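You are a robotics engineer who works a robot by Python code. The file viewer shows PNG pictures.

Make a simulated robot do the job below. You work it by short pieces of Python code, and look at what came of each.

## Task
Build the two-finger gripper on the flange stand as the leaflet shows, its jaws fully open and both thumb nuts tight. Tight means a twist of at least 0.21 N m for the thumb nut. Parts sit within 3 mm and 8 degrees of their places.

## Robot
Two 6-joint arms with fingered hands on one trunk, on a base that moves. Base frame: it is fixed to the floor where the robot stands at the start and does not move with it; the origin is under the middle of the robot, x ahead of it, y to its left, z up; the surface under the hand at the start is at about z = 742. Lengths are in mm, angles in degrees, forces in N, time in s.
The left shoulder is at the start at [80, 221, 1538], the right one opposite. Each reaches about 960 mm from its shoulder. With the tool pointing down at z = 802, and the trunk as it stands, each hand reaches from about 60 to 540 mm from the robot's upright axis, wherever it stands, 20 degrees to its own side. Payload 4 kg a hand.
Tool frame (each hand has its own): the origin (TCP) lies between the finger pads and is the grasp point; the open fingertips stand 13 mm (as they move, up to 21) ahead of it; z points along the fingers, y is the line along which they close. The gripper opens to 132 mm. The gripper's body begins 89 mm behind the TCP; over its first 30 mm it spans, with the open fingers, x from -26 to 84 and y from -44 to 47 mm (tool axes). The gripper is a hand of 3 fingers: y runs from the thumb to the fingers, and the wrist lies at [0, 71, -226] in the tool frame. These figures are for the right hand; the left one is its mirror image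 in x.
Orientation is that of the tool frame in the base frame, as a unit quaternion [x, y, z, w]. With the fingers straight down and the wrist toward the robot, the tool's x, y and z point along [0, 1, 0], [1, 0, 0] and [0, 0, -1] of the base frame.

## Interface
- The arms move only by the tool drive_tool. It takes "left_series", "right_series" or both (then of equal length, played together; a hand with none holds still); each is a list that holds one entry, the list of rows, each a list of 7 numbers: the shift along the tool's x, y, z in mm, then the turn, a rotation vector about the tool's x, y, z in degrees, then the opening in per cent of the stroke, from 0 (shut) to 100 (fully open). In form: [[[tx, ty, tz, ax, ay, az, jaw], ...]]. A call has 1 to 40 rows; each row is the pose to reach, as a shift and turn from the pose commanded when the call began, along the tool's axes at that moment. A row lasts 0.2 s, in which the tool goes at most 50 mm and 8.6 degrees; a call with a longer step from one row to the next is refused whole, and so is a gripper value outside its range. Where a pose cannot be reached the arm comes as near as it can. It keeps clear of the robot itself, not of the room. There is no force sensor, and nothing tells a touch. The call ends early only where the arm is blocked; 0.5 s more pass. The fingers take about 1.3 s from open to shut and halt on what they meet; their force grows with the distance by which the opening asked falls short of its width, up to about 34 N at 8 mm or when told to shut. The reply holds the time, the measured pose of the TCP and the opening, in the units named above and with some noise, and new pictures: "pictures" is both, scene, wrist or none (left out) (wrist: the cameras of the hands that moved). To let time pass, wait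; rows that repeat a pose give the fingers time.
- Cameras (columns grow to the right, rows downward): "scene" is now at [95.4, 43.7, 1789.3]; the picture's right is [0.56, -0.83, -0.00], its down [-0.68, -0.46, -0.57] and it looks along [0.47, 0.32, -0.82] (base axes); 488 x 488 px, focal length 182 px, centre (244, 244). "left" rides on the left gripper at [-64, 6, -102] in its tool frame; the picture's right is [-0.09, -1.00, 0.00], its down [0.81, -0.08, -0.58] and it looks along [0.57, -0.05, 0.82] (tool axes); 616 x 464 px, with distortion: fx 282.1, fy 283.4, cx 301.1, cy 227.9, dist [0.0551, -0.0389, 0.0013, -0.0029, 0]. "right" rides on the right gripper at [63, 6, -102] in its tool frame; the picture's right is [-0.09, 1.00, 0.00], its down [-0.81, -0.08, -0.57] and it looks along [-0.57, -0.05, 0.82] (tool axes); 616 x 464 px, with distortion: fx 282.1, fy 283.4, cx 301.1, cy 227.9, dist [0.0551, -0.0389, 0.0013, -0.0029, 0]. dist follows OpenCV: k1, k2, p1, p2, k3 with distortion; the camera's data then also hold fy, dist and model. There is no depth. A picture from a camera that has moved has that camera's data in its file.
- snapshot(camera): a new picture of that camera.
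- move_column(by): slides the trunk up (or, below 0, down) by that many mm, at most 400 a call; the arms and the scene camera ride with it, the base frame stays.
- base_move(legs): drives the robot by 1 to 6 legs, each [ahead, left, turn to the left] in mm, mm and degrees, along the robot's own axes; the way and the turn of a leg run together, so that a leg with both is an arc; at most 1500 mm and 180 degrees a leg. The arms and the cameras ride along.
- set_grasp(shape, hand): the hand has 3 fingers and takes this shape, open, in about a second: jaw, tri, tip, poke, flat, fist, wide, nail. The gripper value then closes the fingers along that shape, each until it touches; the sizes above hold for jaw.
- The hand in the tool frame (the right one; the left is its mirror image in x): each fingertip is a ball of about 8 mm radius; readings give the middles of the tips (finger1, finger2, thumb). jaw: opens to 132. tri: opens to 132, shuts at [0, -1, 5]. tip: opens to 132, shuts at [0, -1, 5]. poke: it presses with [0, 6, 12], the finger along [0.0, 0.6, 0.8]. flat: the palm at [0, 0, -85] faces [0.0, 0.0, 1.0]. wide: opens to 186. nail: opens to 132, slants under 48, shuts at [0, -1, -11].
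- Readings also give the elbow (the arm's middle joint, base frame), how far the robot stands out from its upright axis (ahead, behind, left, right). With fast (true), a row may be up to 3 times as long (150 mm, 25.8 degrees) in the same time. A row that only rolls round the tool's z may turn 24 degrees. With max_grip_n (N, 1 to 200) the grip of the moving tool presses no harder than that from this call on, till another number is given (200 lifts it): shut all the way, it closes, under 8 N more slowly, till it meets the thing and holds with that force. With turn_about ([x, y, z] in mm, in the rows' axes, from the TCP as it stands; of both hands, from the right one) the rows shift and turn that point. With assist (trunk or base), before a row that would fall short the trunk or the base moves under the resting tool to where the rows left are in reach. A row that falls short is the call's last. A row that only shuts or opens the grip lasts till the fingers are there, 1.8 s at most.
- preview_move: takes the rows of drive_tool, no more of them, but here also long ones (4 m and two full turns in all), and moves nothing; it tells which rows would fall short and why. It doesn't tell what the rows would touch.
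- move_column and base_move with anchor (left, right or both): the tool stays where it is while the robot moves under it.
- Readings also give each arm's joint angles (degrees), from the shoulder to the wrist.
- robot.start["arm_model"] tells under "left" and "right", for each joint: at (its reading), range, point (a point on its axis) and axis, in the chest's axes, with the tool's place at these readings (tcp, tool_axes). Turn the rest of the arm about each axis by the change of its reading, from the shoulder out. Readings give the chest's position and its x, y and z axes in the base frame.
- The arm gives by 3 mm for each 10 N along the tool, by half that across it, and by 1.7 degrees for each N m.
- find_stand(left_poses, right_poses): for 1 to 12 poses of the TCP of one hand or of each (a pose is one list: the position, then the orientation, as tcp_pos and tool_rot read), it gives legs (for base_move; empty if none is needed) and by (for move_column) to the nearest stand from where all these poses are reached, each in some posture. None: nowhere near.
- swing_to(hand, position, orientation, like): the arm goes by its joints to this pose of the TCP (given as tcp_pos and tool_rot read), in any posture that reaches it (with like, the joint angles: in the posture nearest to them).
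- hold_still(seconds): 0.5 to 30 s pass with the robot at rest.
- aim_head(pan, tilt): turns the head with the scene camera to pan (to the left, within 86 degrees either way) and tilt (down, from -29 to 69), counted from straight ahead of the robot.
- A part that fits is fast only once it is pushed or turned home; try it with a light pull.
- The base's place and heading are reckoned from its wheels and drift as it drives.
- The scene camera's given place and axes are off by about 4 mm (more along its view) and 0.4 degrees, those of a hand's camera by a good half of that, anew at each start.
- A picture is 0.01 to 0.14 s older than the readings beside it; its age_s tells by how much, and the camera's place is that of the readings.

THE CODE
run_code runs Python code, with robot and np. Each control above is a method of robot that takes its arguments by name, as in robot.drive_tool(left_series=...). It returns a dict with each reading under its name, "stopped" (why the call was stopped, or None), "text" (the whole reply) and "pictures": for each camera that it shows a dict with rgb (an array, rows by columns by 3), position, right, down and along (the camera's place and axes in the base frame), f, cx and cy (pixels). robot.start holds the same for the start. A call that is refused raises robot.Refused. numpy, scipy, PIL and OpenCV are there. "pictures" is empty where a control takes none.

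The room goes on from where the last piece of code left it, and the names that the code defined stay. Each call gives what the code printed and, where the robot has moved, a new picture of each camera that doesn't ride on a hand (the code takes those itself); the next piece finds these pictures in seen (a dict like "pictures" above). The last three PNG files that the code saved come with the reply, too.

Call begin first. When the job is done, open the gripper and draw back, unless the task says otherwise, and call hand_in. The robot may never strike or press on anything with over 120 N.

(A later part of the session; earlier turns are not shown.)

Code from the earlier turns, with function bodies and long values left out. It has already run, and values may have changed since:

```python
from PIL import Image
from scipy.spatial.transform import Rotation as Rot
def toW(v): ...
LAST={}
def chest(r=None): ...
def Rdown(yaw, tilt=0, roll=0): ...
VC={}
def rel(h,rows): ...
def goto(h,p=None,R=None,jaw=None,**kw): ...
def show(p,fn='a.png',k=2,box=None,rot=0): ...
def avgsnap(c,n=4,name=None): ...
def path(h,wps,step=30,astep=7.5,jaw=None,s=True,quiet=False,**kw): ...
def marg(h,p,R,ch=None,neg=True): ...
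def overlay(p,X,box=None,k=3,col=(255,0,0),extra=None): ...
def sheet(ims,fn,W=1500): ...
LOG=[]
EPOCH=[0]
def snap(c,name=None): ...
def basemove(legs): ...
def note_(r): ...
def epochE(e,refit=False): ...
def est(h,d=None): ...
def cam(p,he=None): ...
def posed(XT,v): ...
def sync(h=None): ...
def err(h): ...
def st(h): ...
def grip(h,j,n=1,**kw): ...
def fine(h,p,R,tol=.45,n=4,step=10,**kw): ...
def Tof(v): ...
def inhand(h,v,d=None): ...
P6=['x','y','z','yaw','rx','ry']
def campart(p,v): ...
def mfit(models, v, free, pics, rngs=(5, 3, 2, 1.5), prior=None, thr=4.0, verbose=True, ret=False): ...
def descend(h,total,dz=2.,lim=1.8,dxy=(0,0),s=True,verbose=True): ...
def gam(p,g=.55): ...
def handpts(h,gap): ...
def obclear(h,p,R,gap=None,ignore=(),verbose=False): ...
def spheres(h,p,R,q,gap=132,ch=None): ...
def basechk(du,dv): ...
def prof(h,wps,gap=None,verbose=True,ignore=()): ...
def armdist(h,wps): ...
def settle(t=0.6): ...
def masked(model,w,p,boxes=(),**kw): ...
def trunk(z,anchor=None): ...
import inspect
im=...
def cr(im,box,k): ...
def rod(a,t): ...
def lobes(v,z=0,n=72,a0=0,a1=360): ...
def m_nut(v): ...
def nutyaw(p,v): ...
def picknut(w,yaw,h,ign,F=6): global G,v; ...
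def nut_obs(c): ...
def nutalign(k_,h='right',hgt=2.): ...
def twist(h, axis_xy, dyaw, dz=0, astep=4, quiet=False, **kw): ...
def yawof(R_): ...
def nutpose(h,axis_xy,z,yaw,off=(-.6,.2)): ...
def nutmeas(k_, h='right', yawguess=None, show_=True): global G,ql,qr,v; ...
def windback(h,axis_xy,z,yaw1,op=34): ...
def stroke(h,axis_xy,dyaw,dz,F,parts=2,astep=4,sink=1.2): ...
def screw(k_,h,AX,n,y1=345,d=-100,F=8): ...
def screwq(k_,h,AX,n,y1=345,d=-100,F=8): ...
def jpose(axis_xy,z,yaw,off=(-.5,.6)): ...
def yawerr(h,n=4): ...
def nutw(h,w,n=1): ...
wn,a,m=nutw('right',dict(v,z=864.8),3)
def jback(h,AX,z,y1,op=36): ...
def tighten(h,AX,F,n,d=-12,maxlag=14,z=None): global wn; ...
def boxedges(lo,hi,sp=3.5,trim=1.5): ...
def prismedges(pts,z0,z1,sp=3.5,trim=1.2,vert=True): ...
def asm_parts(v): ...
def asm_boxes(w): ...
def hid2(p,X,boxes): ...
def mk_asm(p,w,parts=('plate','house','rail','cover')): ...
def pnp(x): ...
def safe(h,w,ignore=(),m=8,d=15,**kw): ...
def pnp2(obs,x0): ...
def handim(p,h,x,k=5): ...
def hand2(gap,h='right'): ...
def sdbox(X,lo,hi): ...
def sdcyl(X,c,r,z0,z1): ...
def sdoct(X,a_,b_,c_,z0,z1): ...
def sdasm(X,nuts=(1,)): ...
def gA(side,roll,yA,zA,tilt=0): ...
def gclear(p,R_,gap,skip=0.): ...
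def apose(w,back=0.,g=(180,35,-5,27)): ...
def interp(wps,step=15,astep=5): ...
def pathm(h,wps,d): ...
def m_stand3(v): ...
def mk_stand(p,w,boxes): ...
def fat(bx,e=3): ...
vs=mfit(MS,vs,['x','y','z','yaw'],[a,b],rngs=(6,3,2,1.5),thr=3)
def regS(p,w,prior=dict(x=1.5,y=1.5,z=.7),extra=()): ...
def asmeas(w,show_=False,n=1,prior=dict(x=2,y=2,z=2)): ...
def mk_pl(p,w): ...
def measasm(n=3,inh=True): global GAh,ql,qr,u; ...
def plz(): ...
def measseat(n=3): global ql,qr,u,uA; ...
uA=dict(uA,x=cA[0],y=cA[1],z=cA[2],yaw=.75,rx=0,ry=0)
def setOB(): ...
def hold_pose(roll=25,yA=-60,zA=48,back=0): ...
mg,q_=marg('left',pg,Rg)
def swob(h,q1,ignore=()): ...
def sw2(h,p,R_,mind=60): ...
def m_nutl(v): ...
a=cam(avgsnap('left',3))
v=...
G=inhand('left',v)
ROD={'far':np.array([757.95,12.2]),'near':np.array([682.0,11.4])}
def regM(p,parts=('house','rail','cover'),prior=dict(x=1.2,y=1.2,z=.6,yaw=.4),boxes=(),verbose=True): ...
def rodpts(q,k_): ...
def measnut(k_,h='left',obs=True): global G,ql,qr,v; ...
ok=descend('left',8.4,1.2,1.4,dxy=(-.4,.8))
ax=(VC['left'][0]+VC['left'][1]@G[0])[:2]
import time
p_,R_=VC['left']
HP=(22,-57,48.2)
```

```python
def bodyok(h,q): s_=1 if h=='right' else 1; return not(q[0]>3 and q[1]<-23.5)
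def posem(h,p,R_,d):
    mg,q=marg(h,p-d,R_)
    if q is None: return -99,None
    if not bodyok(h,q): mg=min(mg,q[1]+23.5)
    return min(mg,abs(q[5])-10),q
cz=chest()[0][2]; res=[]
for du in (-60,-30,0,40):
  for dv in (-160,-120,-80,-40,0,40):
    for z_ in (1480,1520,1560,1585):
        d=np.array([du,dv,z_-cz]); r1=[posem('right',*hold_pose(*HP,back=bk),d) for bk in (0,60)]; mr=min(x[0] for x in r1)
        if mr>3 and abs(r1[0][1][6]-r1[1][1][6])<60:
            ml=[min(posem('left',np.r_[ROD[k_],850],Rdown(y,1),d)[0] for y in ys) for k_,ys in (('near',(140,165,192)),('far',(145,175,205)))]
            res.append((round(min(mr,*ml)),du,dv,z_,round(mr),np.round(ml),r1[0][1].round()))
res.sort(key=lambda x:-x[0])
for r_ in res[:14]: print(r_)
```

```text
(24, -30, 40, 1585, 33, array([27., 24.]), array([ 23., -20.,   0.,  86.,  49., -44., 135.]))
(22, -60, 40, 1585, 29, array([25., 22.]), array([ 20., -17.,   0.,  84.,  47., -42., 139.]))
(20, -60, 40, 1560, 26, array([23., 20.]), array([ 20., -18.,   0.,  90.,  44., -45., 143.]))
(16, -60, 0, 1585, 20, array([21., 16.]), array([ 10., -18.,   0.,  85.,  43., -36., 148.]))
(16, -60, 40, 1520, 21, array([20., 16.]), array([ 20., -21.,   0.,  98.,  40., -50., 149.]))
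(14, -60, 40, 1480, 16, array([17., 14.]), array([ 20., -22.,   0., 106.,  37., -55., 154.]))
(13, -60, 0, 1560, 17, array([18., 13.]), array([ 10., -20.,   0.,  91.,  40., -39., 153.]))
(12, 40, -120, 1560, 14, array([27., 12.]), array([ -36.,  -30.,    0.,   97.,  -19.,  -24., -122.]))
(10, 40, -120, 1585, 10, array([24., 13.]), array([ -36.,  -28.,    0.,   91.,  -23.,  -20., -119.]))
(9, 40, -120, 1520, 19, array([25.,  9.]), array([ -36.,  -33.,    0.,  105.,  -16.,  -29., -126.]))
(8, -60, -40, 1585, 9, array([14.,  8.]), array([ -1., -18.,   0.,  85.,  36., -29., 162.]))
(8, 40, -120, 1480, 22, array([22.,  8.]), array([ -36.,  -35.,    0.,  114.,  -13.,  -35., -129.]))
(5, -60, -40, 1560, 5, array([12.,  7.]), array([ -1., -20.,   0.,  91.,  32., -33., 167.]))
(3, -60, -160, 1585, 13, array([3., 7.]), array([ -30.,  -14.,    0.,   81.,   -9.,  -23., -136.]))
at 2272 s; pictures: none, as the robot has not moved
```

```python
sync('left'); p_,R_=VC['left']; path('left',[(p_+[0,0,20],R_),(p_+[0,0,55],R_)],s=False,step=6)
trunk(1578); print(basechk(-40,50)); assert min(basechk(-40,50))>25
basemove([[-40,50,0]]); epochE(EPOCH[0],True); st('left'); st('right')
safe('left',[(np.array([675,40,925.]),Rdown(175,1))],step=15,d=20); settle(.6)
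a=cam(avgsnap('right',3)); b=cam(avgsnap('left',3))
for q in (a,b): w_=mfit([mk_asm(q,uA)],uA,['x','y','z','yaw'],[q],rngs=(7,5,3,2,1.5),thr=3,prior=dict(z=1))
M=[mk_asm(q,uA) for q in (a,b)]; w_=mfit(M,uA,P6,[a,b],rngs=(7,5,3,2,1.5),thr=3)
sheet([overlay(gam(q,.8),posed(m_(w_),w_)[0],k=2.5) for q,m_ in zip((a,b),M)],'a.png',1900)
```

```text
left p [682.11  10.1  909.12] err [-0.75 -0.12 -0.31] [ 0.08  0.54 -0.06] gap 34.4 q [ -69   -8    0   97  -29  -59 -132]
chest [ 419.14  127.33 1578.2 ] [-831.0, 9.0] epoch 27
left p [682.08  10.03 930.22] err [0. 0. 0.] [ 0.  0. -0.] gap 34.4 q [ -69   -8    0   97  -29  -59 -131]
right p [ 722.08 -101.34  930.71] err [0. 0. 0.] [-0. -0.  0.] gap 74.6 q [ 39 -26   0 106  50 -69 138]
epoch 27 3 [ 417.25  127.69 1578.39]
[np.float64(46.60196783125855), np.float64(60.505910709048365)]
base None [379.1 180.9   0. ] 28.4
epoch 29 3 [ 377.66  177.   1578.28]
left p [642.61  59.86 930.15] err [0. 0. 0.] [0. 0. 0.] gap 34.4 q [ -69   -8    0   97  -29  -59 -132]
right p [682.55 -51.39 930.47] err [0. 0. 0.] [-0. -0.  0.] gap 74.6 q [ 39 -26   0 105  50 -69 137]
margin 39.1 leaflet 168 obst 44 j6 61 q [ -67.    0.    0.   87.  -38.  -70. -110.]
armdist 50
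left p [675.65  38.45 925.43] err [ 0.65 -1.55  0.43] [-0.31  0.15  0.21] gap 34.4 q [ -68    0    0   87  -38  -70 -109]
{'x': 719.91, 'y': 12.06, 'z': 783.21, 'yaw': 0.48} [(417, 0.48, 0.62)]
{'x': 719.91, 'y': 11.51, 'z': 783.17, 'yaw': 1.03} [(405, 0.49, 0.55)]
{'x': 719.55, 'y': 12.02, 'z': 783.59, 'yaw': 0.87, 'rx': 0.34, 'ry': 0.29} [(412, 0.4, 0.66), (393, 0.5, 0.59)]
at 2281 s; pictures: scene, a.png
```

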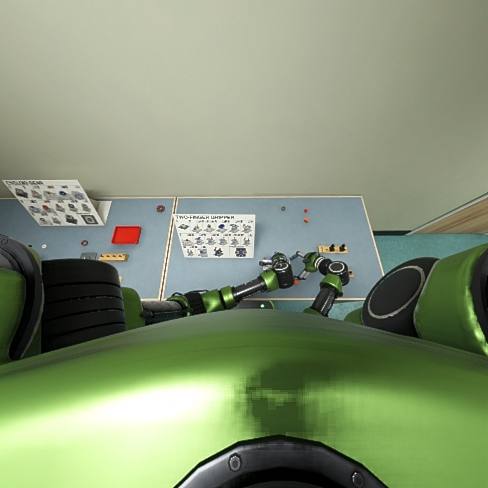

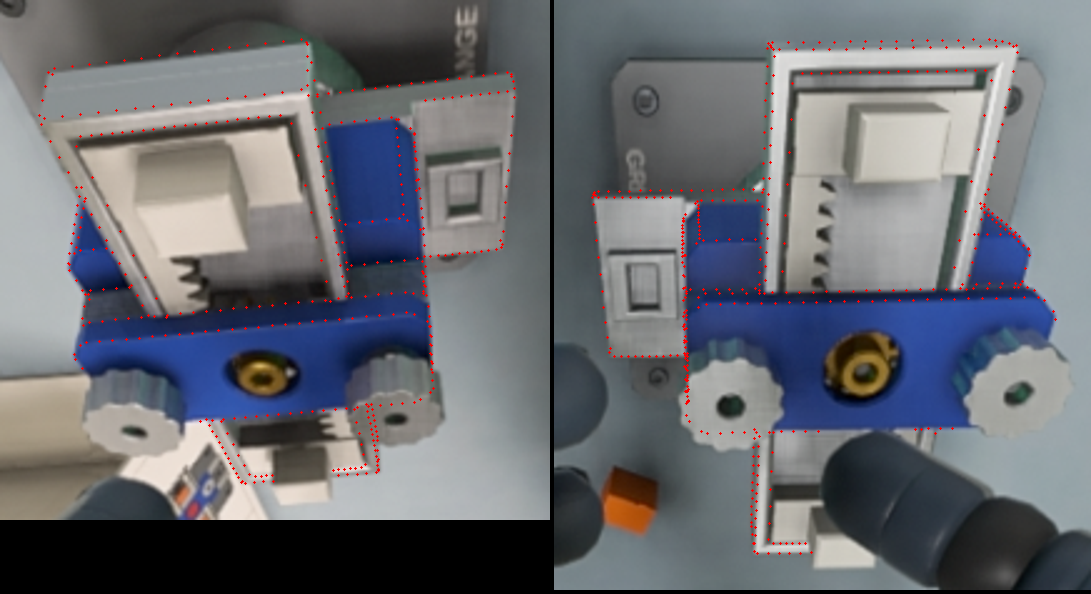

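```python
uA.update(x=719.9,y=11.9,z=783.9,yaw=.7); cA,RA=Tof(uA); setOB(); ROD={'far':(cA+RA@[38,0,0])[:2]+[-.1,0],'near':(cA+RA@[-38,0,0])[:2]+[-.1,0]}
safe('right',[hold_pose(*HP,back=60)],step=12,ignore=('rail','pegR'),d=20); fine('right',*hold_pose(*HP,back=60),tol=.7,n=3)
a=cam(avgsnap('right',3)); q_=regM(a); SR=q_['shift']; sync('right')
for bk in (35,20,10,0):
    p_,R_=hold_pose(*HP,back=bk); goto('right',p_-SR,R_,s=False,step=4,quiet=True); settle(.5); e,_=err('right'); print(bk,e,LAST['right_fingertips']); assert np.linalg.norm(e)<2.6
a=cam(avgsnap('right',3)); q_=regM(a); tp,tR=est('right'); print([(RA.T@(tp+q_['shift']+tR@t-cA)).round(1) for t in LAST['right_fingertips']])
b=cam(avgsnap('left',2))
sheet([overlay(gam(q_,.8),posed(q_['refm'](uA),uA)[0],k=1.6,box=(0,0,616,464)),Image.fromarray(gam(b,.8)['rgb']).resize((900,678))],'a.png',1900)
```

```text
margin 32.2 leaflet 197 obst 51 j6 56 q [ 29. -21.   0.  98.  43. -56. 140.]
armdist 39
right p [720.59 -68.29 893.54] err [-0.3   1.04  1.45] [-0.   -0.13  0.12] gap 74.6 q [ 30 -22   0  99  44 -56 139]
right at [721.   -69.94 891.83] err [ 0.11 -0.61 -0.26] [ 0.04 -0.04  0.08] tries 2
regM right [-0.21  0.25  0.28] 0.16 347
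35 [ 2.35 -0.82 -0.05] [[11.8, 44.6, 5.1], [-11.7, 44.5, 4.8], [-0.1, -45.9, 4.2]]
20 [ 1.11  0.12 -0.54] [[11.8, 44.6, 5.1], [-11.7, 44.5, 4.8], [-0.1, -45.9, 4.2]]
10 [ 0.95 -0.56  0.01] [[11.8, 44.6, 5.1], [-11.7, 44.5, 4.8], [-0.1, -45.9, 4.2]]
0 [ 0.47 -0.17 -0.26] [[11.8, 44.6, 5.1], [-11.7, 44.5, 4.8], [-0.1, -45.9, 4.2]]
regM right [-0.66  0.56  0.15] 0.07 306
[array([-44.7, -67.3,  43. ]), array([-44.4, -45.6,  52.2]), array([ 45.9, -57.3,  48.3])]
at 2293 s; pictures: scene, a.png
```

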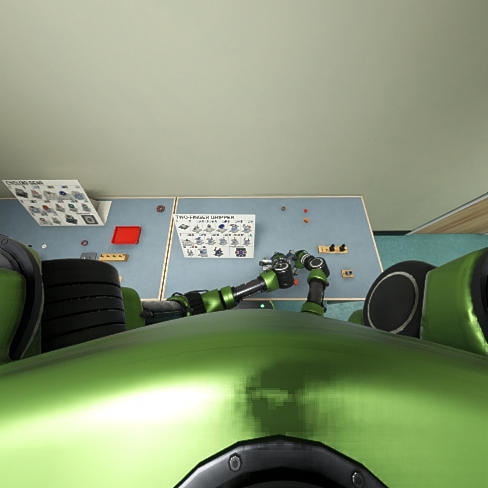

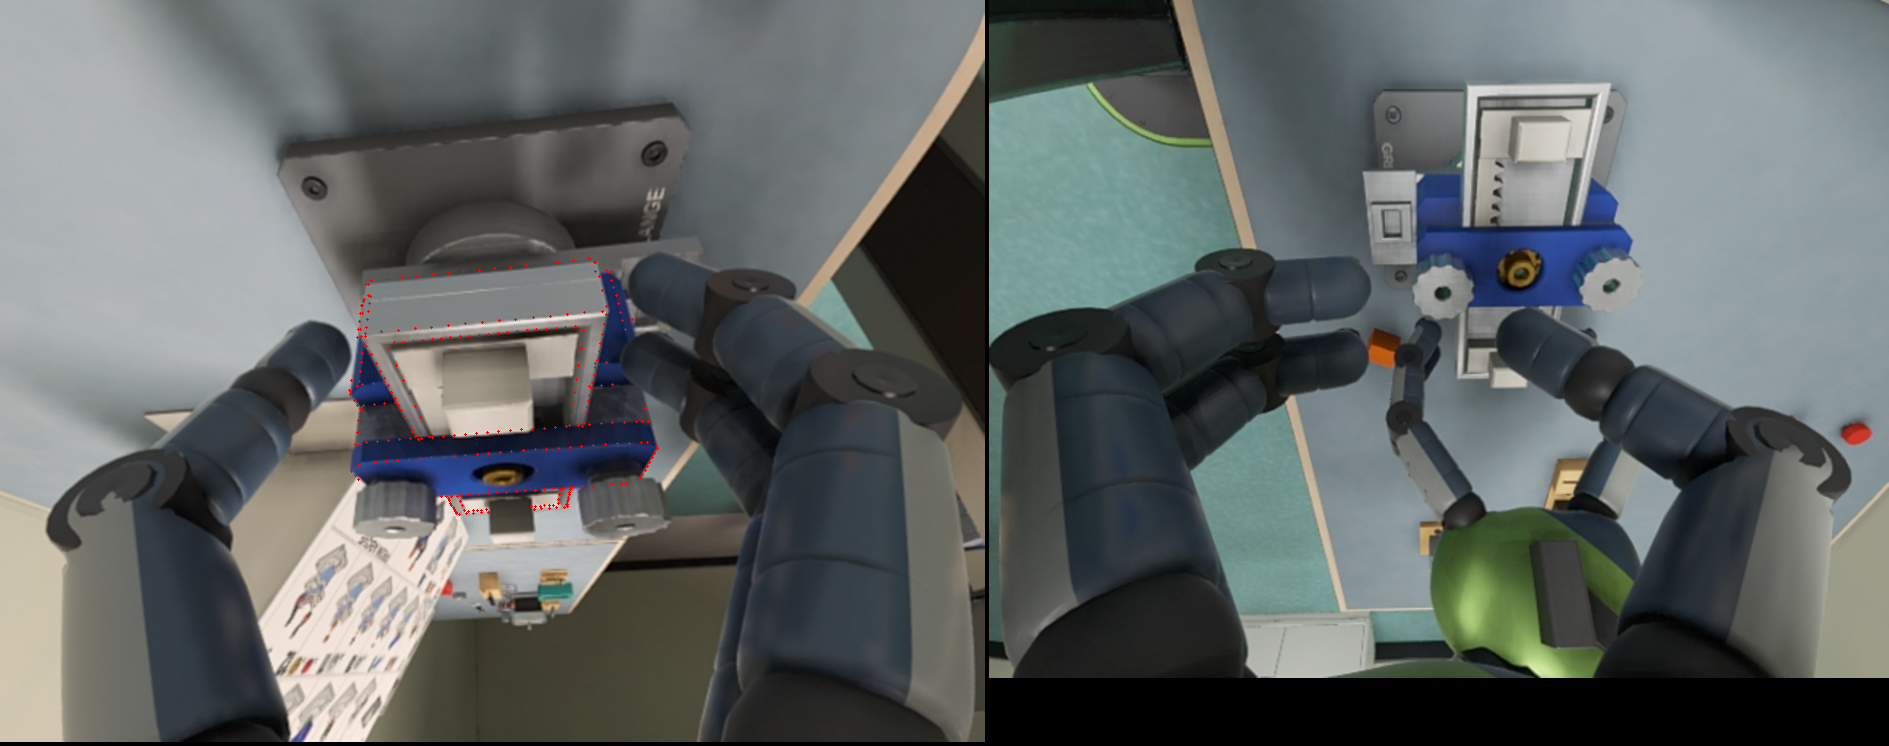

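```python
def seatchk(h='right',n=2,base=None):
    p=cam(avgsnap(h,n)); m=mk_stand(p,vs,fat(asm_boxes(uA))); ws=mfit([m],vs,['x','y','z','yaw'],[p],rngs=(4,3,2,1.5),prior=dict(x=2,y=1,z=1,yaw=.5),thr=3,verbose=False)
    w=mfit([mk_asm(p,uA)],uA,P6,[p],rngs=(4,3,2,1.5),prior=dict(x=2,y=1,z=1),thr=3,verbose=False)
    o=np.r_[Tof(w)[0]-Tof(ws)[0]-[0,0,13.95],w['yaw']-ws['yaw'],w['rx'],w['ry']]; return o.round(2)
S0=seatchk(); print('before',S0)
print(grip('right',60/1.32,max_grip_n=6)[0]); settle(.5); print(grip('right',0,max_grip_n=6)); settle(.8); print(err('right'),seatchk())
print(grip('right',0,max_grip_n=12)); settle(.8); print(err('right'),seatchk())
a=cam(avgsnap('right',2)); show(gam(a,.8),'a.png',k=2)
```

```text
before [0.49 0.68 0.1  0.96 0.26 0.34]
60.2
(52.7, array([[ 12. ,  35. ,   4.7],
       [-12.1,  34.9,   4.5],
       [ -0.5, -35.2,   4.6]]))
(array([ 0.39, -0.29, -0.28]), array([ 0.03, -0.  , -0.42])) [ 0.46  0.87 -0.13  0.66  0.12  0.01]
(49.0, array([[ 12.2,  32.9,   5. ],
       [-11.6,  33.4,   4.7],
       [  0. , -31.6,   3.4]]))
(array([-0.05, -0.15, -0.39]), array([ 0.07,  0.12, -0.38])) [ 0.5   0.85 -0.13  0.72  0.2   0.07]
at 2297 s; pictures: scene, a.png
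```

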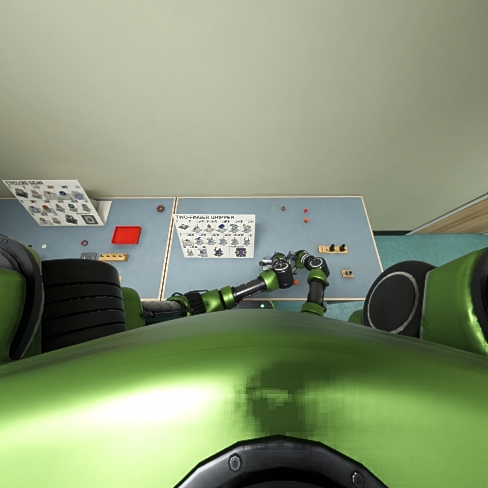

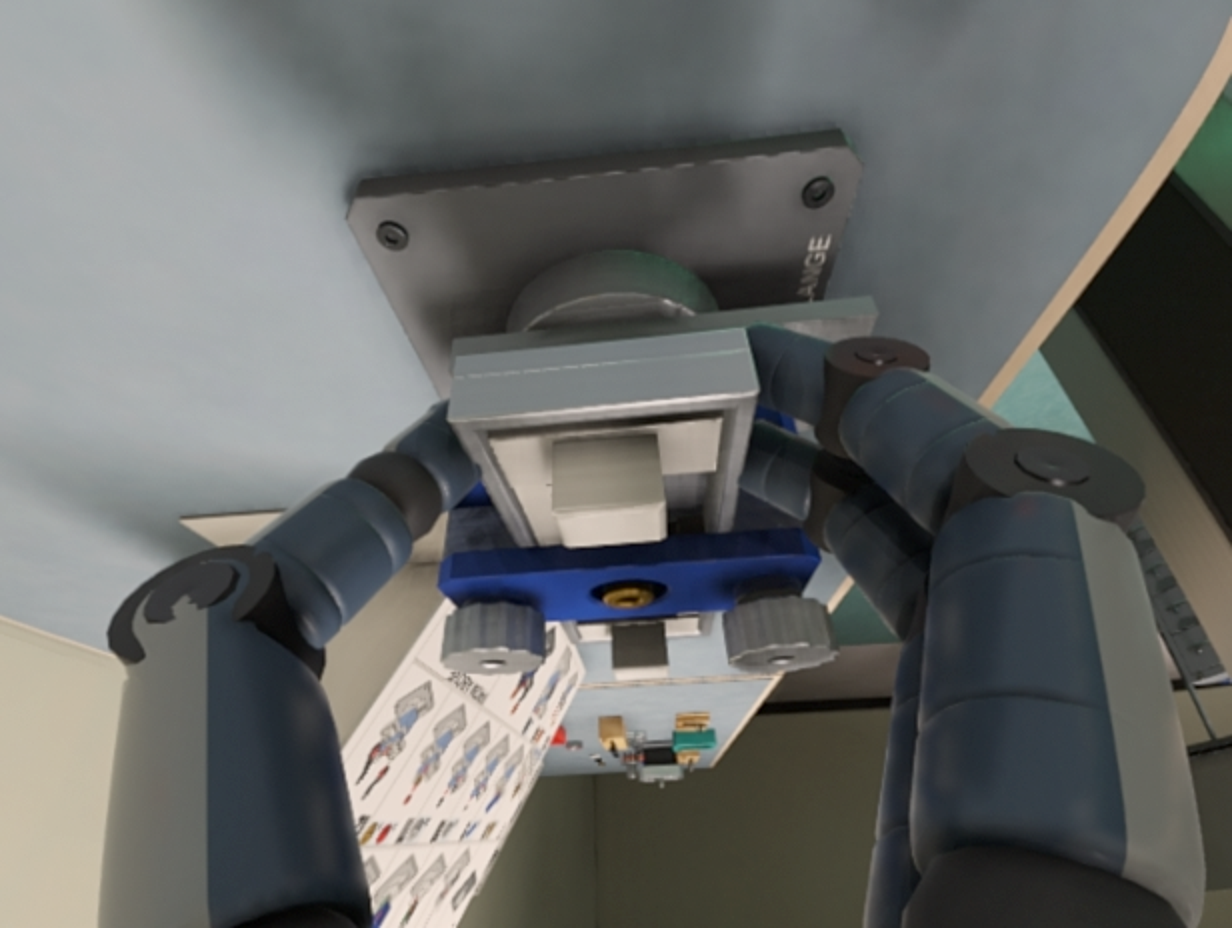

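```python
print(grip('right',0,max_grip_n=8)[0])
IGN=('table','rod1','rod2','cover','rail','housing','plate','flange','stand')
NOFF=np.array([-.4,.4])
def npose(ax,z,yaw):
    R_=Rdown(yaw,1); return np.r_[ax,z]-np.r_[(R_@[NOFF[0],NOFF[1],-11])[:2],0],R_
def arc(h,ax,z0,z1,y1,astep=7.5):
    y0=yawof(VC[h][1]); d=(y1-y0+180)%360-180; n=max(1,int(np.ceil(abs(d)/astep)))
    path(h,[npose(ax,z0+(z1-z0)*i/n,y0+d*i/n) for i in range(1,n+1)],s=False,astep=8.4,step=6,quiet=True)
def nutz(k_,w):
    b=cam(avgsnap('right',2)); q=regM(b,verbose=False,parts=('rail','cover')); w=dict(w,x=ROD[k_][0],y=ROD[k_][1],rx=0,ry=0,H=11.9)
    m=masked(nut_obs(campart(q,w)),w,q,pad=-1); w=mfit([m],w,['z'],[q],rngs=(3,2,1.5),thr=3,verbose=False); return w['z'],overlay(gam(q,.7),posed(m(w),w)[0],k=10)
def lstroke(k_,F=6,y1=190,y2=140,verbose=True,astep=4):
    global wn,AXL
    h='left'; z=max(850.2,wn['z']-16.3)
    grip(h,34/1.32); arc(h,AXL,z+.6,z+.6,y1); path(h,[npose(AXL,z,y1)],s=False,quiet=True); settle(.5)
    y_=wn['yaw']; zk=wn['z']; wn,a,m=nutw(h,dict(wn,z=zk)); wn['z']=zk; off=inhand(h,wn)[0]; d=(est(h)[1]@np.r_[off[:2]-NOFF,0])[:2]; assert np.hypot(*d)<3.5,('off',off)
    AXL=AXL+.5*d; n0=wn['yaw']; ez=est(h)[0][2]; assert ez>848.9,('low',ez)
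    path(h,[npose(AXL,z,y1)],s=False,quiet=True); g=grip(h,0,max_grip_n=F)[0]; path(h,[npose(AXL,z-.7,y1)],s=False,quiet=True); settle(.5); e,_=err(h); g=LAST[h+'_finger_gap']
    assert 13<g<24.5 and np.hypot(*e[:2])<3.5,('closing',g,e)
    for t in (.5,1):
        arc(h,AXL,z-.7,z-.8,y1+(y2-y1)*t,astep); settle(.5); e,a_=err(h); tips=np.array(LAST[h+'_fingertips']); er=err('right')[0]
        assert np.hypot(*e[:2])<3.5 and tips[:2,1].min()>8 and np.linalg.norm(er)<3.5,('turning',e,tips,er)
    wn,a,m=nutw(h,dict(wn,yaw=n0+y2-y1+3)); wn['z']=zk-(y1-y2)/360; lag=wn['yaw']-n0-(y2-y1)
    if verbose: print('back',round(n0-y_,1),'turned',round(wn['yaw']-n0,1),'gap',g,LAST[h+'_finger_gap'],'off',off[:2].round(1),'ez',ez.round(1),'err',e.round(1),a_[2].round(2),'right',er.round(1))
    return lag,overlay(gam(a,.7),posed(m(wn),wn)[0],k=4,box=(200,140,420,330))
AXL=ROD['near']+[.3,-.3]; sync('left')
safe('left',[npose(AXL,885,175),npose(AXL,872,175)],ignore=IGN,step=10,d=8); settle(.5)
wn=dict(v,x=AXL[0],y=AXL[1],z=868.1,rx=0,ry=0); wn,a,m=nutw('left',wn,2); wn['z']=868.1; off=inhand('left',wn)[0]; print(wn,off,err('left'))
AXL=AXL+(est('left')[1]@np.r_[off[:2]-NOFF,0])[:2]*.7
W_=[npose(AXL,852,y) for y in (175,190,165,140)]; print(prof('left',W_,ignore=IGN),armdist('left',W_))
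overlay(gam(a,.7),posed(m(wn),wn)[0],k=4,box=(200,100,420,330)).save('a.png')
```

```text
48.9
margin 39.0 leaflet 158 obst 43 j6 62 q [ -68.    7.    0.   70.  -41.  -62. -102.]
armdist 9
left p [682.46  10.39 872.05] err [-0.2  -0.3   0.05] [0.32 0.04 0.02] gap 34.4 q [ -68    7    0   70  -41  -63 -102]
{'x': 682.4294277611029, 'y': 12.17148120862, 'z': 868.1, 'yaw': -40.41322051419775, 'rx': 0, 'ry': 0, 'hr': 3.633952536854045, 'r': 13.256753321477019, 'a': 0.5528709480498571, 'H': 11.9} [-1.37 -0.02  3.33] (array([-0.42,  0.11, -0.58]), array([0.35, 0.08, 0.1 ]))
margin 29.8 leaflet 141 obst 23 j6 38 q [ -63.    3.    0.   71.  -24.  -38. -142.]
119.20940856129255 -3.654985267329735
at 2302 s; pictures: scene, a.png
```

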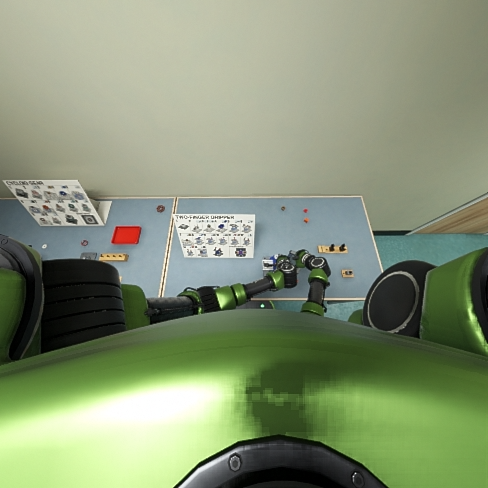

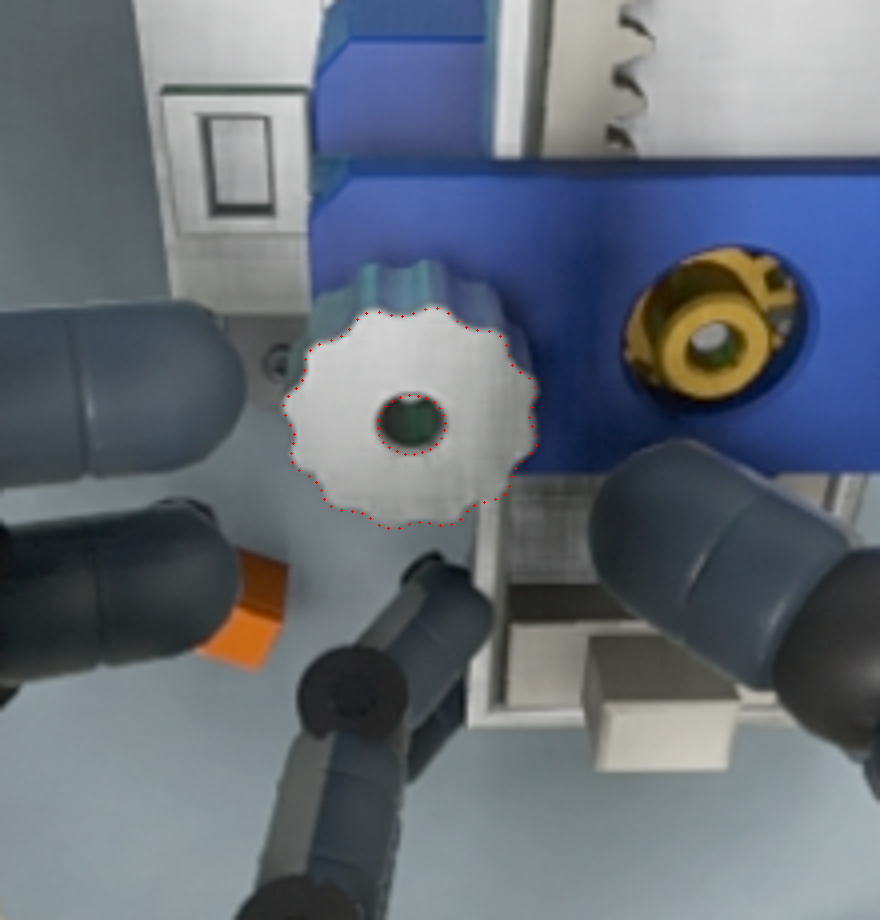

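```python
Y,ry_=spheres('right',*est('right'),np.array(LAST['right_joint angles']),49); Y2,r2=handpts('right',49); Y2=Y2@est('right')[1].T+est('right')[0]
for k_ in ('near','far'):
  for yaw in (135,140,150,165,175,185,195,205):
    p_,R_=npose(ROD[k_],850,yaw); mg,q2=marg('left',p_,R_); X3,r3=spheres('left',p_,R_,q2,34); D=np.linalg.norm(X3[:,None]-Y[None],axis=2)-r3[:,None]-ry_[None]; i,j=np.unravel_index(D.argmin(),D.shape)
    X,r_=handpts('left',34); X=X+np.c_[0*r_,0*r_,-15*np.clip((X[:,2]+90)/70,0,1)]; X=X@R_.T+p_; d1=(np.linalg.norm(X[:,None]-Y2[None],axis=2)-r_[:,None]-r2[None]).min()
    print(k_,yaw,round(mg),'coarse',D.min().round(),(i,j),'bodies',D[6:,6:].min().round(),'fine',d1.round())
```

```text
near 135 21 coarse 12.0 (np.int64(0), np.int64(2)) bodies 21.0 fine 14.0
near 140 30 coarse 15.0 (np.int64(0), np.int64(2)) bodies 21.0 fine 15.0
near 150 42 coarse 19.0 (np.int64(0), np.int64(2)) bodies 21.0 fine 18.0
near 165 40 coarse 20.0 (np.int64(6), np.int64(6)) bodies 20.0 fine 22.0
near 175 39 coarse 13.0 (np.int64(9), np.int64(17)) bodies 13.0 fine 25.0
near 185 38 coarse 2.0 (np.int64(9), np.int64(17)) bodies 2.0 fine 22.0
near 195 38 coarse -9.0 (np.int64(9), np.int64(17)) bodies -9.0 fine 16.0
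near 205 38 coarse -18.0 (np.int64(9), np.int64(18)) bodies -18.0 fine 12.0
far 135 6 coarse 17.0 (np.int64(3), np.int64(3)) bodies 20.0 fine 28.0
far 140 17 coarse 20.0 (np.int64(6), np.int64(6)) bodies 20.0 fine 30.0
far 150 35 coarse 19.0 (np.int64(6), np.int64(6)) bodies 19.0 fine 25.0
far 165 49 coarse 19.0 (np.int64(6), np.int64(6)) bodies 19.0 fine 22.0
far 175 48 coarse 19.0 (np.int64(6), np.int64(6)) bodies 19.0 fine 21.0
far 185 47 coarse 18.0 (np.int64(6), np.int64(6)) bodies 18.0 fine 23.0
far 195 46 coarse 12.0 (np.int64(9), np.int64(9)) bodies 12.0 fine 24.0
far 205 41 coarse 2.0 (np.int64(9), np.int64(9)) bodies 2.0 fine 21.0
at 2302 s; pictures: none, as the robot has not moved
```

```python
for z_ in (864,857,852.4):
    path('left',[npose(AXL,z_,175)],s=False,step=3,quiet=True); settle(.5); e,_=err('left'); print(z_,e); assert np.linalg.norm(e)<2.5
for it in range(3):
    lag,im=lstroke('near',6,182,138)
z_,im2=nutz('near',wn); print('z',z_,wn['z'],seatchk()); sheet([im,im2],'a.png',1900)
```

```text
864 [ 0.33  1.51 -0.51]
857 [0.48 1.43 0.44]
852.4 [0.5  0.8  0.61]
Traceback (most recent call last):
  File "code308", line 4, in <module>
    lag,im=lstroke('near',6,182,138)
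           ~~~~~~~^^^^^^^^^^^^^^^^^^
  File "code306", line 22, in lstroke
    assert np.hypot(*e[:2])<3.5 and tips[:2,1].min()>8 and np.linalg.norm(er)<3.5,('turning',e,tips,er)
           ^^^^^^^^^^^^^^^^^^^^^^^^^^^^^^^^^^^^^^^^^^^^^^^^^^^^^^^^^^^^^^^^^^^^^^
AssertionError: ('turning', array([1.31, 1.15, 2.27]), array([[-11.8,  14. , -11. ],
       [ 12.3,  14. , -10.9],
       [ -0.1, -16.4, -12.8]]), array([ 0.32, -4.1 ,  4.74]))
at 2324 s; pictures: scene
```

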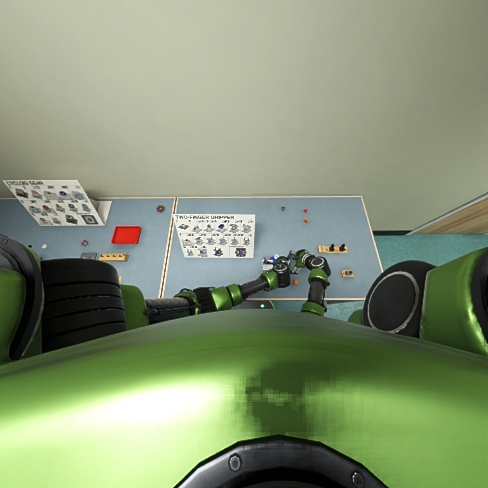

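```python
for d in LOG[-16:]: print(d['time'],'R',est('right',d)[0],np.round(toW(d['right_tcp_pos']),1),d['right_finger_gap'],'L',est('left',d)[0],round(yawof(est('left',d)[1])),d['left_finger_gap'],np.round(d['chest position'],1),np.round(d['right_joint angles'],1))
print(seatchk(),S0,LAST['right_fingertips'])
sheet([Image.fromarray(gam(cam(snap(h_)),.8)['rgb']).resize((924,696),Image.BICUBIC) for h_ in ('right','left')],'a.png',1900)
```

```text
2308.5 R [721.76 -51.7  840.73] [722.1 -50.8 840.7] 48.4 L [683.31  12.86 863.51] 175 34.4 [ 251.9  332.6 1578.8] [ 25.2 -19.7   0.   88.   47.8 -46.6 134.3]
2309.4 R [721.8  -51.72 840.71] [722.1 -50.8 840.7] 48.4 L [683.34  12.85 863.49] 175 34.4 [ 251.9  332.6 1578.8] [ 25.2 -19.7   0.   88.   47.8 -46.6 134.3]
2310.8 R [721.78 -51.67 840.73] [722.1 -50.7 840.7] 48.4 L [683.25  13.62 857.32] 175 34.4 [ 251.9  332.6 1578.8] [ 25.2 -19.7   0.   88.   47.8 -46.6 134.3]
2311.7 R [721.8  -51.77 840.7 ] [722.2 -50.8 840.7] 48.4 L [683.49  12.77 857.44] 175 34.4 [ 251.9  332.6 1578.8] [ 25.2 -19.7   0.   88.   47.8 -46.6 134.3]
2313.1 R [721.8  -51.72 840.71] [722.2 -50.8 840.7] 48.4 L [683.05  13.35 852.26] 175 34.4 [ 251.9  332.6 1578.8] [ 25.2 -19.7   0.   88.   47.8 -46.6 134.3]
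2314.0 R [721.8  -51.77 840.7 ] [722.2 -50.8 840.7] 48.4 L [683.51  12.14 853.01] 175 34.4 [ 251.9  332.6 1578.8] [ 25.2 -19.7   0.   88.   47.8 -46.6 134.3]
2314.6 R [721.8  -51.77 840.7 ] [722.2 -50.8 840.7] 48.4 L [683.51  12.14 853.01] 175 34.4 [ 251.9  332.6 1578.8] [ 25.2 -19.7   0.   88.   47.8 -46.6 134.3]
2315.6 R [721.84 -51.79 840.69] [722.2 -50.9 840.6] 48.4 L [682.83  13.1  852.75] 182 34.4 [ 252.1  332.3 1578.8] [ 25.2 -19.7   0.   88.   47.8 -46.6 134.4]
2316.2 R [721.84 -51.77 840.68] [722.1 -50.9 840.7] 48.4 L [683.64  12.19 853.67] 182 34.4 [ 252.   332.5 1578.8] [ 25.2 -19.7   0.   88.   47.8 -46.6 134.3]
2317.1 R [721.8  -51.62 840.76] [722.1 -50.9 840.7] 48.4 L [683.37  12.78 853.09] 182 34.4 [ 251.9  332.5 1578.8] [ 25.2 -19.7   0.   88.   47.8 -46.6 134.4]
2318.6 R [721.8  -51.62 840.76] [722.1 -50.9 840.7] 48.4 L [683.37  12.62 853.09] 182 34.4 [ 251.9  332.5 1578.8] [ 25.2 -19.7   0.   88.   47.8 -46.6 134.4]
2320.2 R [722.58 -52.24 841.36] [722.2 -50.9 841.1] 48.4 L [684.14  10.33 854.66] 182 14.8 [ 252.4  332.7 1578.8] [ 25.2 -19.6   0.   88.1  47.5 -46.8 134.7]
2320.7 R [721.43 -51.68 840.94] [722.1 -50.9 841.1] 48.6 L [684.1   10.69 853.6 ] 182 14.9 [ 252.3  332.7 1578.8] [ 25.2 -19.7   0.   88.1  47.5 -46.8 134.7]
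2321.2 R [722.55 -52.23 841.38] [722.1 -50.9 841.1] 48.6 L [684.51  11.67 853.02] 182 14.9 [ 252.3  332.6 1578.8] [ 25.2 -19.6   0.   88.1  47.5 -46.8 134.7]
2322.9 R [722.24 -52.12 841.39] [722.  -50.9 842. ] 48.6 L [684.02  10.72 853.53] 160 14.8 [ 252.   332.7 1578.8] [ 25.2 -19.6   0.   88.1  47.4 -46.8 134.9]
2323.5 R [721.14 -51.21 840.92] [722.1 -51.  841.9] 48.4 L [684.22  11.64 853.27] 160 14.9 [ 252.1  332.6 1578.8] [ 25.1 -19.7   0.   88.1  47.4 -46.8 134.9]
[ 0.55  1.37 -0.26  0.39  0.21  0.5 ] [0.49 0.68 0.1  0.96 0.26 0.34] [[12.0, 33.0, 5.3], [-11.6, 33.4, 4.7], [0.9, -31.5, 2.6]]
at 2324 s; pictures: a.png
```

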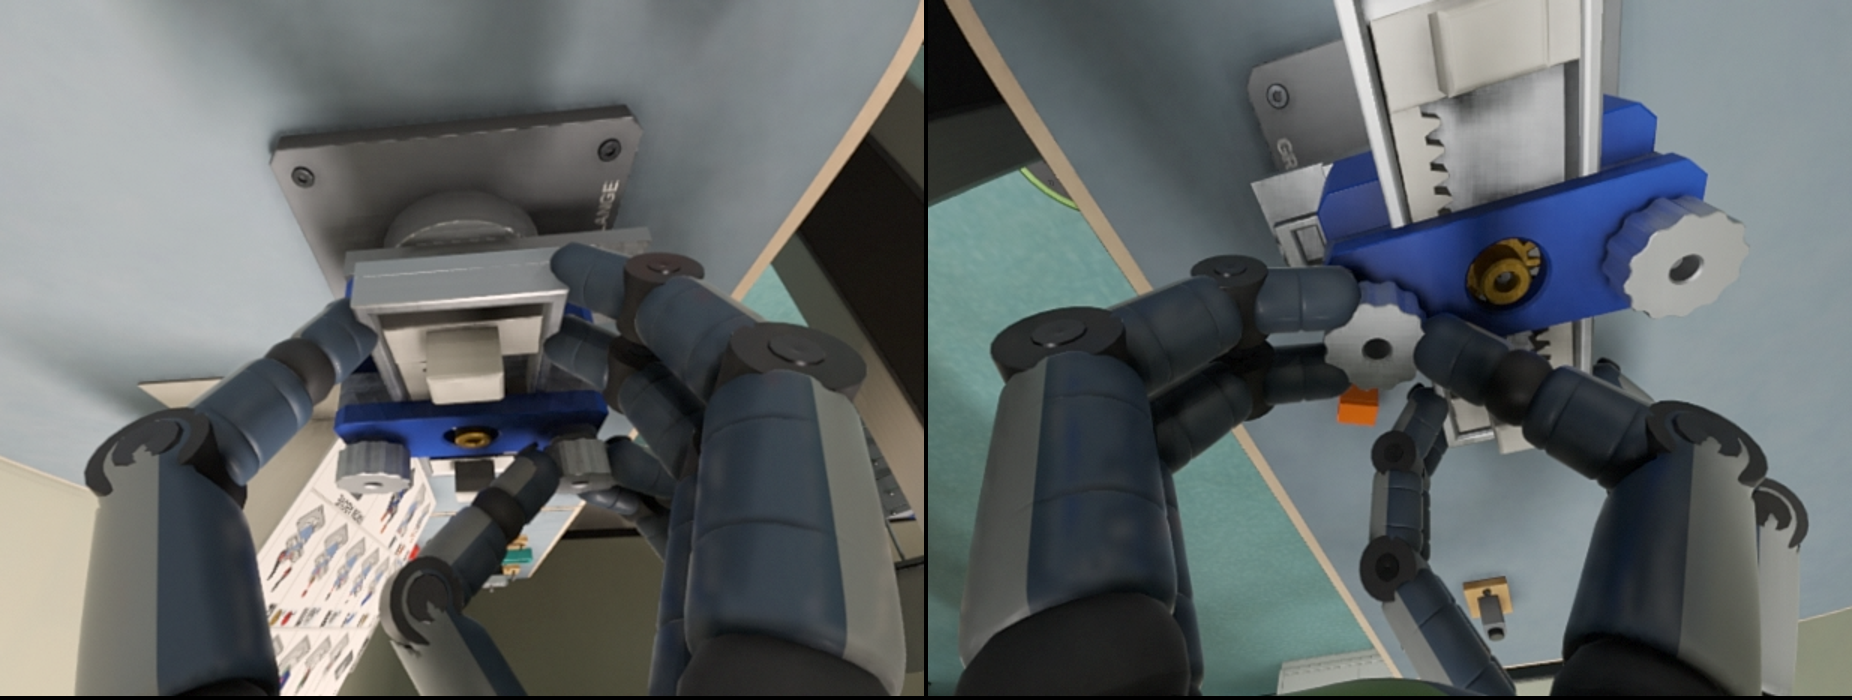

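```python
for d in LOG[-32:-14]: print(d['time'],'R',est('right',d)[0],np.round(toW(d['right_tcp_pos']),1),d['right_finger_gap'],'L',est('left',d)[0],round(yawof(est('left',d)[1])),np.round(d['right_joint angles'],1))
print(VC['right'][0],err('right')); tp,tR=est('right'); print([(RA.T@(tp+tR@t-cA)).round(1) for t in LAST['right_fingertips']])
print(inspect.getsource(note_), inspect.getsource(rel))
```

```text
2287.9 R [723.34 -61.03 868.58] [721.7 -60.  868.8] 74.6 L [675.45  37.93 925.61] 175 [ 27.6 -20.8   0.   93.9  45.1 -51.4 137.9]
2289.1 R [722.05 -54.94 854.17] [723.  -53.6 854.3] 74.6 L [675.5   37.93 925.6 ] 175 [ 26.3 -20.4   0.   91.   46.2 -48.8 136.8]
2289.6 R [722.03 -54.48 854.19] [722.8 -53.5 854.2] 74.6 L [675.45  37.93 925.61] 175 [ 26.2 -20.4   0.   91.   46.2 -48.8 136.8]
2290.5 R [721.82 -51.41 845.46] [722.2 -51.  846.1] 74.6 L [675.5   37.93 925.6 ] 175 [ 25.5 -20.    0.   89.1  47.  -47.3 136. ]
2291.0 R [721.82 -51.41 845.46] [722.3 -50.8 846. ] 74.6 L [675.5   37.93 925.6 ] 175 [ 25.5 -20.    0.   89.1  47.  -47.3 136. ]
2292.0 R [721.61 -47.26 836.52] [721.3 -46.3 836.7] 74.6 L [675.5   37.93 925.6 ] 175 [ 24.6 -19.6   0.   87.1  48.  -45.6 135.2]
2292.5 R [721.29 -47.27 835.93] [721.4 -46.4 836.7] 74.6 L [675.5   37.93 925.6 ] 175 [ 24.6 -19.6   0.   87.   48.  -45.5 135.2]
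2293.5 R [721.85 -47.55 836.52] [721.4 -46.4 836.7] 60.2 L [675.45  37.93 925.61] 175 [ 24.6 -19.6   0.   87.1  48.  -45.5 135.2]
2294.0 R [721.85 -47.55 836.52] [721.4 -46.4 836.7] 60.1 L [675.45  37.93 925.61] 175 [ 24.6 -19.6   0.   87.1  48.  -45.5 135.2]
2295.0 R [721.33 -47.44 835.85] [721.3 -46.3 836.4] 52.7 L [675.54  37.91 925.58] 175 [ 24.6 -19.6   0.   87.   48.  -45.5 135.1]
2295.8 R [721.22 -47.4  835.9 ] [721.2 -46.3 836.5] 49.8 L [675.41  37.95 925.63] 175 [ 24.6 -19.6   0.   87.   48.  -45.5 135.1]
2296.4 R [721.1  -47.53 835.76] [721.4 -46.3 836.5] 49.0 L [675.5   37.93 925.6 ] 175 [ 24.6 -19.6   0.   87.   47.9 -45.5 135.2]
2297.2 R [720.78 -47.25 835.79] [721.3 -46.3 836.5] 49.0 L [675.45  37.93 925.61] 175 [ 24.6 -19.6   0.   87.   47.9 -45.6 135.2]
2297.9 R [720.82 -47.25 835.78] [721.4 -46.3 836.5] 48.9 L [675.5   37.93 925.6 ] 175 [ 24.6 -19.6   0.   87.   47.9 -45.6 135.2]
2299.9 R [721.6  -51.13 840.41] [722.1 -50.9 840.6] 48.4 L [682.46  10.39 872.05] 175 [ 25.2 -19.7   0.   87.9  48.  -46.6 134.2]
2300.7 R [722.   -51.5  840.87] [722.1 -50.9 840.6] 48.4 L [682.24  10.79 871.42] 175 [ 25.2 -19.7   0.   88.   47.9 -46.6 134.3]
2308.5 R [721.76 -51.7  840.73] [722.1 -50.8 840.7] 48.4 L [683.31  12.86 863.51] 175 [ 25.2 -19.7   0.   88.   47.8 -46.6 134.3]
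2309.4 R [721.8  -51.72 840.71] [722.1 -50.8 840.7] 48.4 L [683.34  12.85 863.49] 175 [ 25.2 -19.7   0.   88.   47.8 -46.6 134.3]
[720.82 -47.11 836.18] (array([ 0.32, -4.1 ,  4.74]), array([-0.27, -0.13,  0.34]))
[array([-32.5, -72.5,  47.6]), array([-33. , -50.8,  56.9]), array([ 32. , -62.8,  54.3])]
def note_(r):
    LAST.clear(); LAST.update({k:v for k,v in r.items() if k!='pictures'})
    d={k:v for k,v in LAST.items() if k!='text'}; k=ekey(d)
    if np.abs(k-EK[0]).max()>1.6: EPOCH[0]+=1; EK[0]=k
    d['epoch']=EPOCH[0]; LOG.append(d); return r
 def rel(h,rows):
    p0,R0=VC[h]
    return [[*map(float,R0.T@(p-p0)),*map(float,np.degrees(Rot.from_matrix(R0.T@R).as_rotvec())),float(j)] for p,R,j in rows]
at 2324 s; pictures: none, as the robot has not moved
```

```python
print(grip('left',34/1.32)[0]); print(grip('right',75/1.32)[0]); settle(.6); print(seatchk(),S0)
sync('right'); p_,R_=VC['right']
path('right',[(p_-R_[:,2]*15+[0,-4,0],R_)],s=False,step=4,quiet=True)
W_=[(p_-R_[:,2]*30+[0,-30,0],R_),(np.array([735,-150,890.]),Rot.from_euler('X',42,degrees=True).as_matrix()@Rdown(180))]; print(prof('right',W_),armdist('right',W_),[posem('right',*w_,0)[0] for w_ in W_])
path('right',W_,s=False,step=10); settle(.6); print(seatchk()); st('left')
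W_=[npose(AXL,852,y) for y in (175,235,165,140)]; print(prof('left',W_,ignore=IGN),armdist('left',W_))
show(gam(cam(avgsnap('right',2)),.8),'a.png',k=2)
```

```text
33.5
74.0
[ 0.18  0.67  0.23  0.34 -0.08  0.46] [0.49 0.68 0.1  0.96 0.26 0.34]
margin 35.9 leaflet 189 obst 11 j6 51 q [ 51.  -3.   0.  75.  57. -79. 130.]
143.77313999547562 37.731691074166406 [np.float64(38.691314102769354), np.float64(35.94373101650103)]
right p [ 735.79 -149.86  889.78] err [ 0.79  0.14 -0.22] [ 0.02 -0.13  0.19] gap 74.3 q [ 51  -4   0  75  57 -80 129]
[ 0.42  0.83 -0.25  0.56 -0.    0.28]
left p [683.31  12.99 850.98] err [ 0.41  2.5  -0.02] [-0.06 -0.21  0.04] gap 33.6 q [ -67    5    0   68  -39  -50 -114]
margin 24.1 leaflet 135 obst 19 j6 38 q [ -63.    3.    0.   71.  -24.  -38. -142.]
96.51828550954724 34.73015180313965
at 2331 s; pictures: scene, a.png
```

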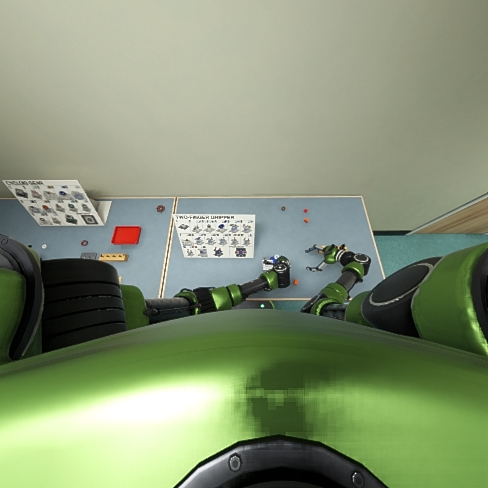

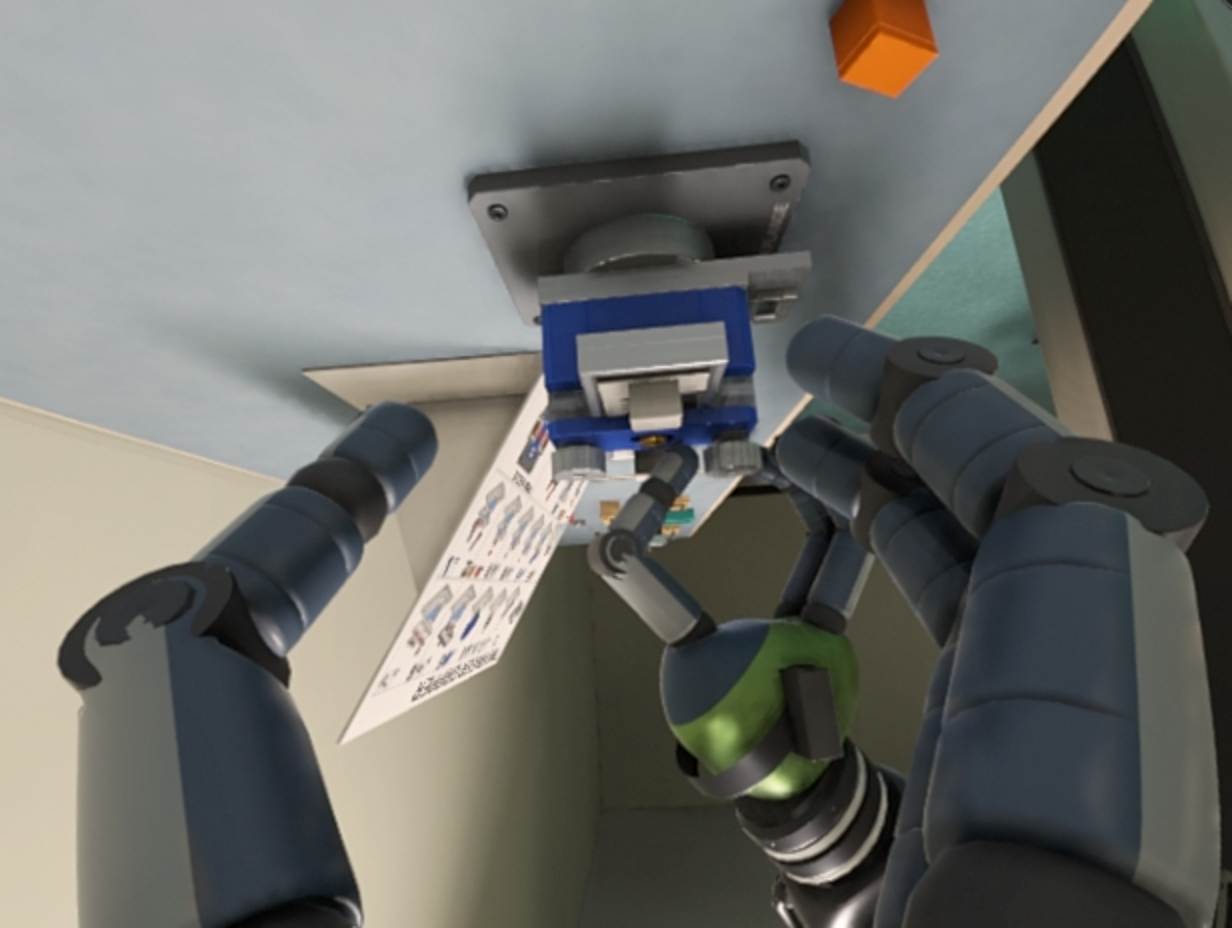

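```python
sync('right'); wn['yaw']-=20
wn,a,m=nutw('left',dict(wn,z=868.)); wn['z']=868.; print(wn['yaw'])
def runl(k_,n,F=6,y1=232,y2=140):
    for it in range(n):
        lag,im=lstroke(k_,F,y1,y2); s_=seatchk(n=1); z_,im2=nutz(k_,wn); print('    z',round(z_,2),round(wn['z'],2),'seat',s_)
        sheet([im,im2],'a.png',1900)
        if lag>12 or abs(s_[2])>1.2 or np.abs(s_[4:]).max()>1.8: print('STOP'); return True
    return False
runl('near',3)
```

```text
-63.186417869151164
back 0.5 turned -86.1 gap 20.9 19.9 off [-1.4 -0.9] ez 852.5 err [-1.8 -0.3  0.2] -0.08 right [0.2 0.1 0.7]
    z 867.79 867.74 seat [ 0.57  0.53 -0.13  0.23 -0.07  0.1 ]
back 0.1 turned -87.1 gap 19.8 18.8 off [ 0.7 -1.1] ez 851.6 err [-0.5 -0.5  0.7] -0.17 right [0.2 0.2 0.3]
    z 867.69 867.49 seat [ 0.43  0.55 -0.32  0.41 -0.1   0.17]
back 0.2 turned -87.8 gap 20.2 19.4 off [-0.9  0.2] ez 851.3 err [-0.1 -1.2  0.9] -0.13 right [-0.2  0.2  0.5]
    z 867.4 867.23 seat [ 0.17  0.78 -0.51  0.24 -0.05  0.27]
at 2375 s; pictures: scene, a.png
```

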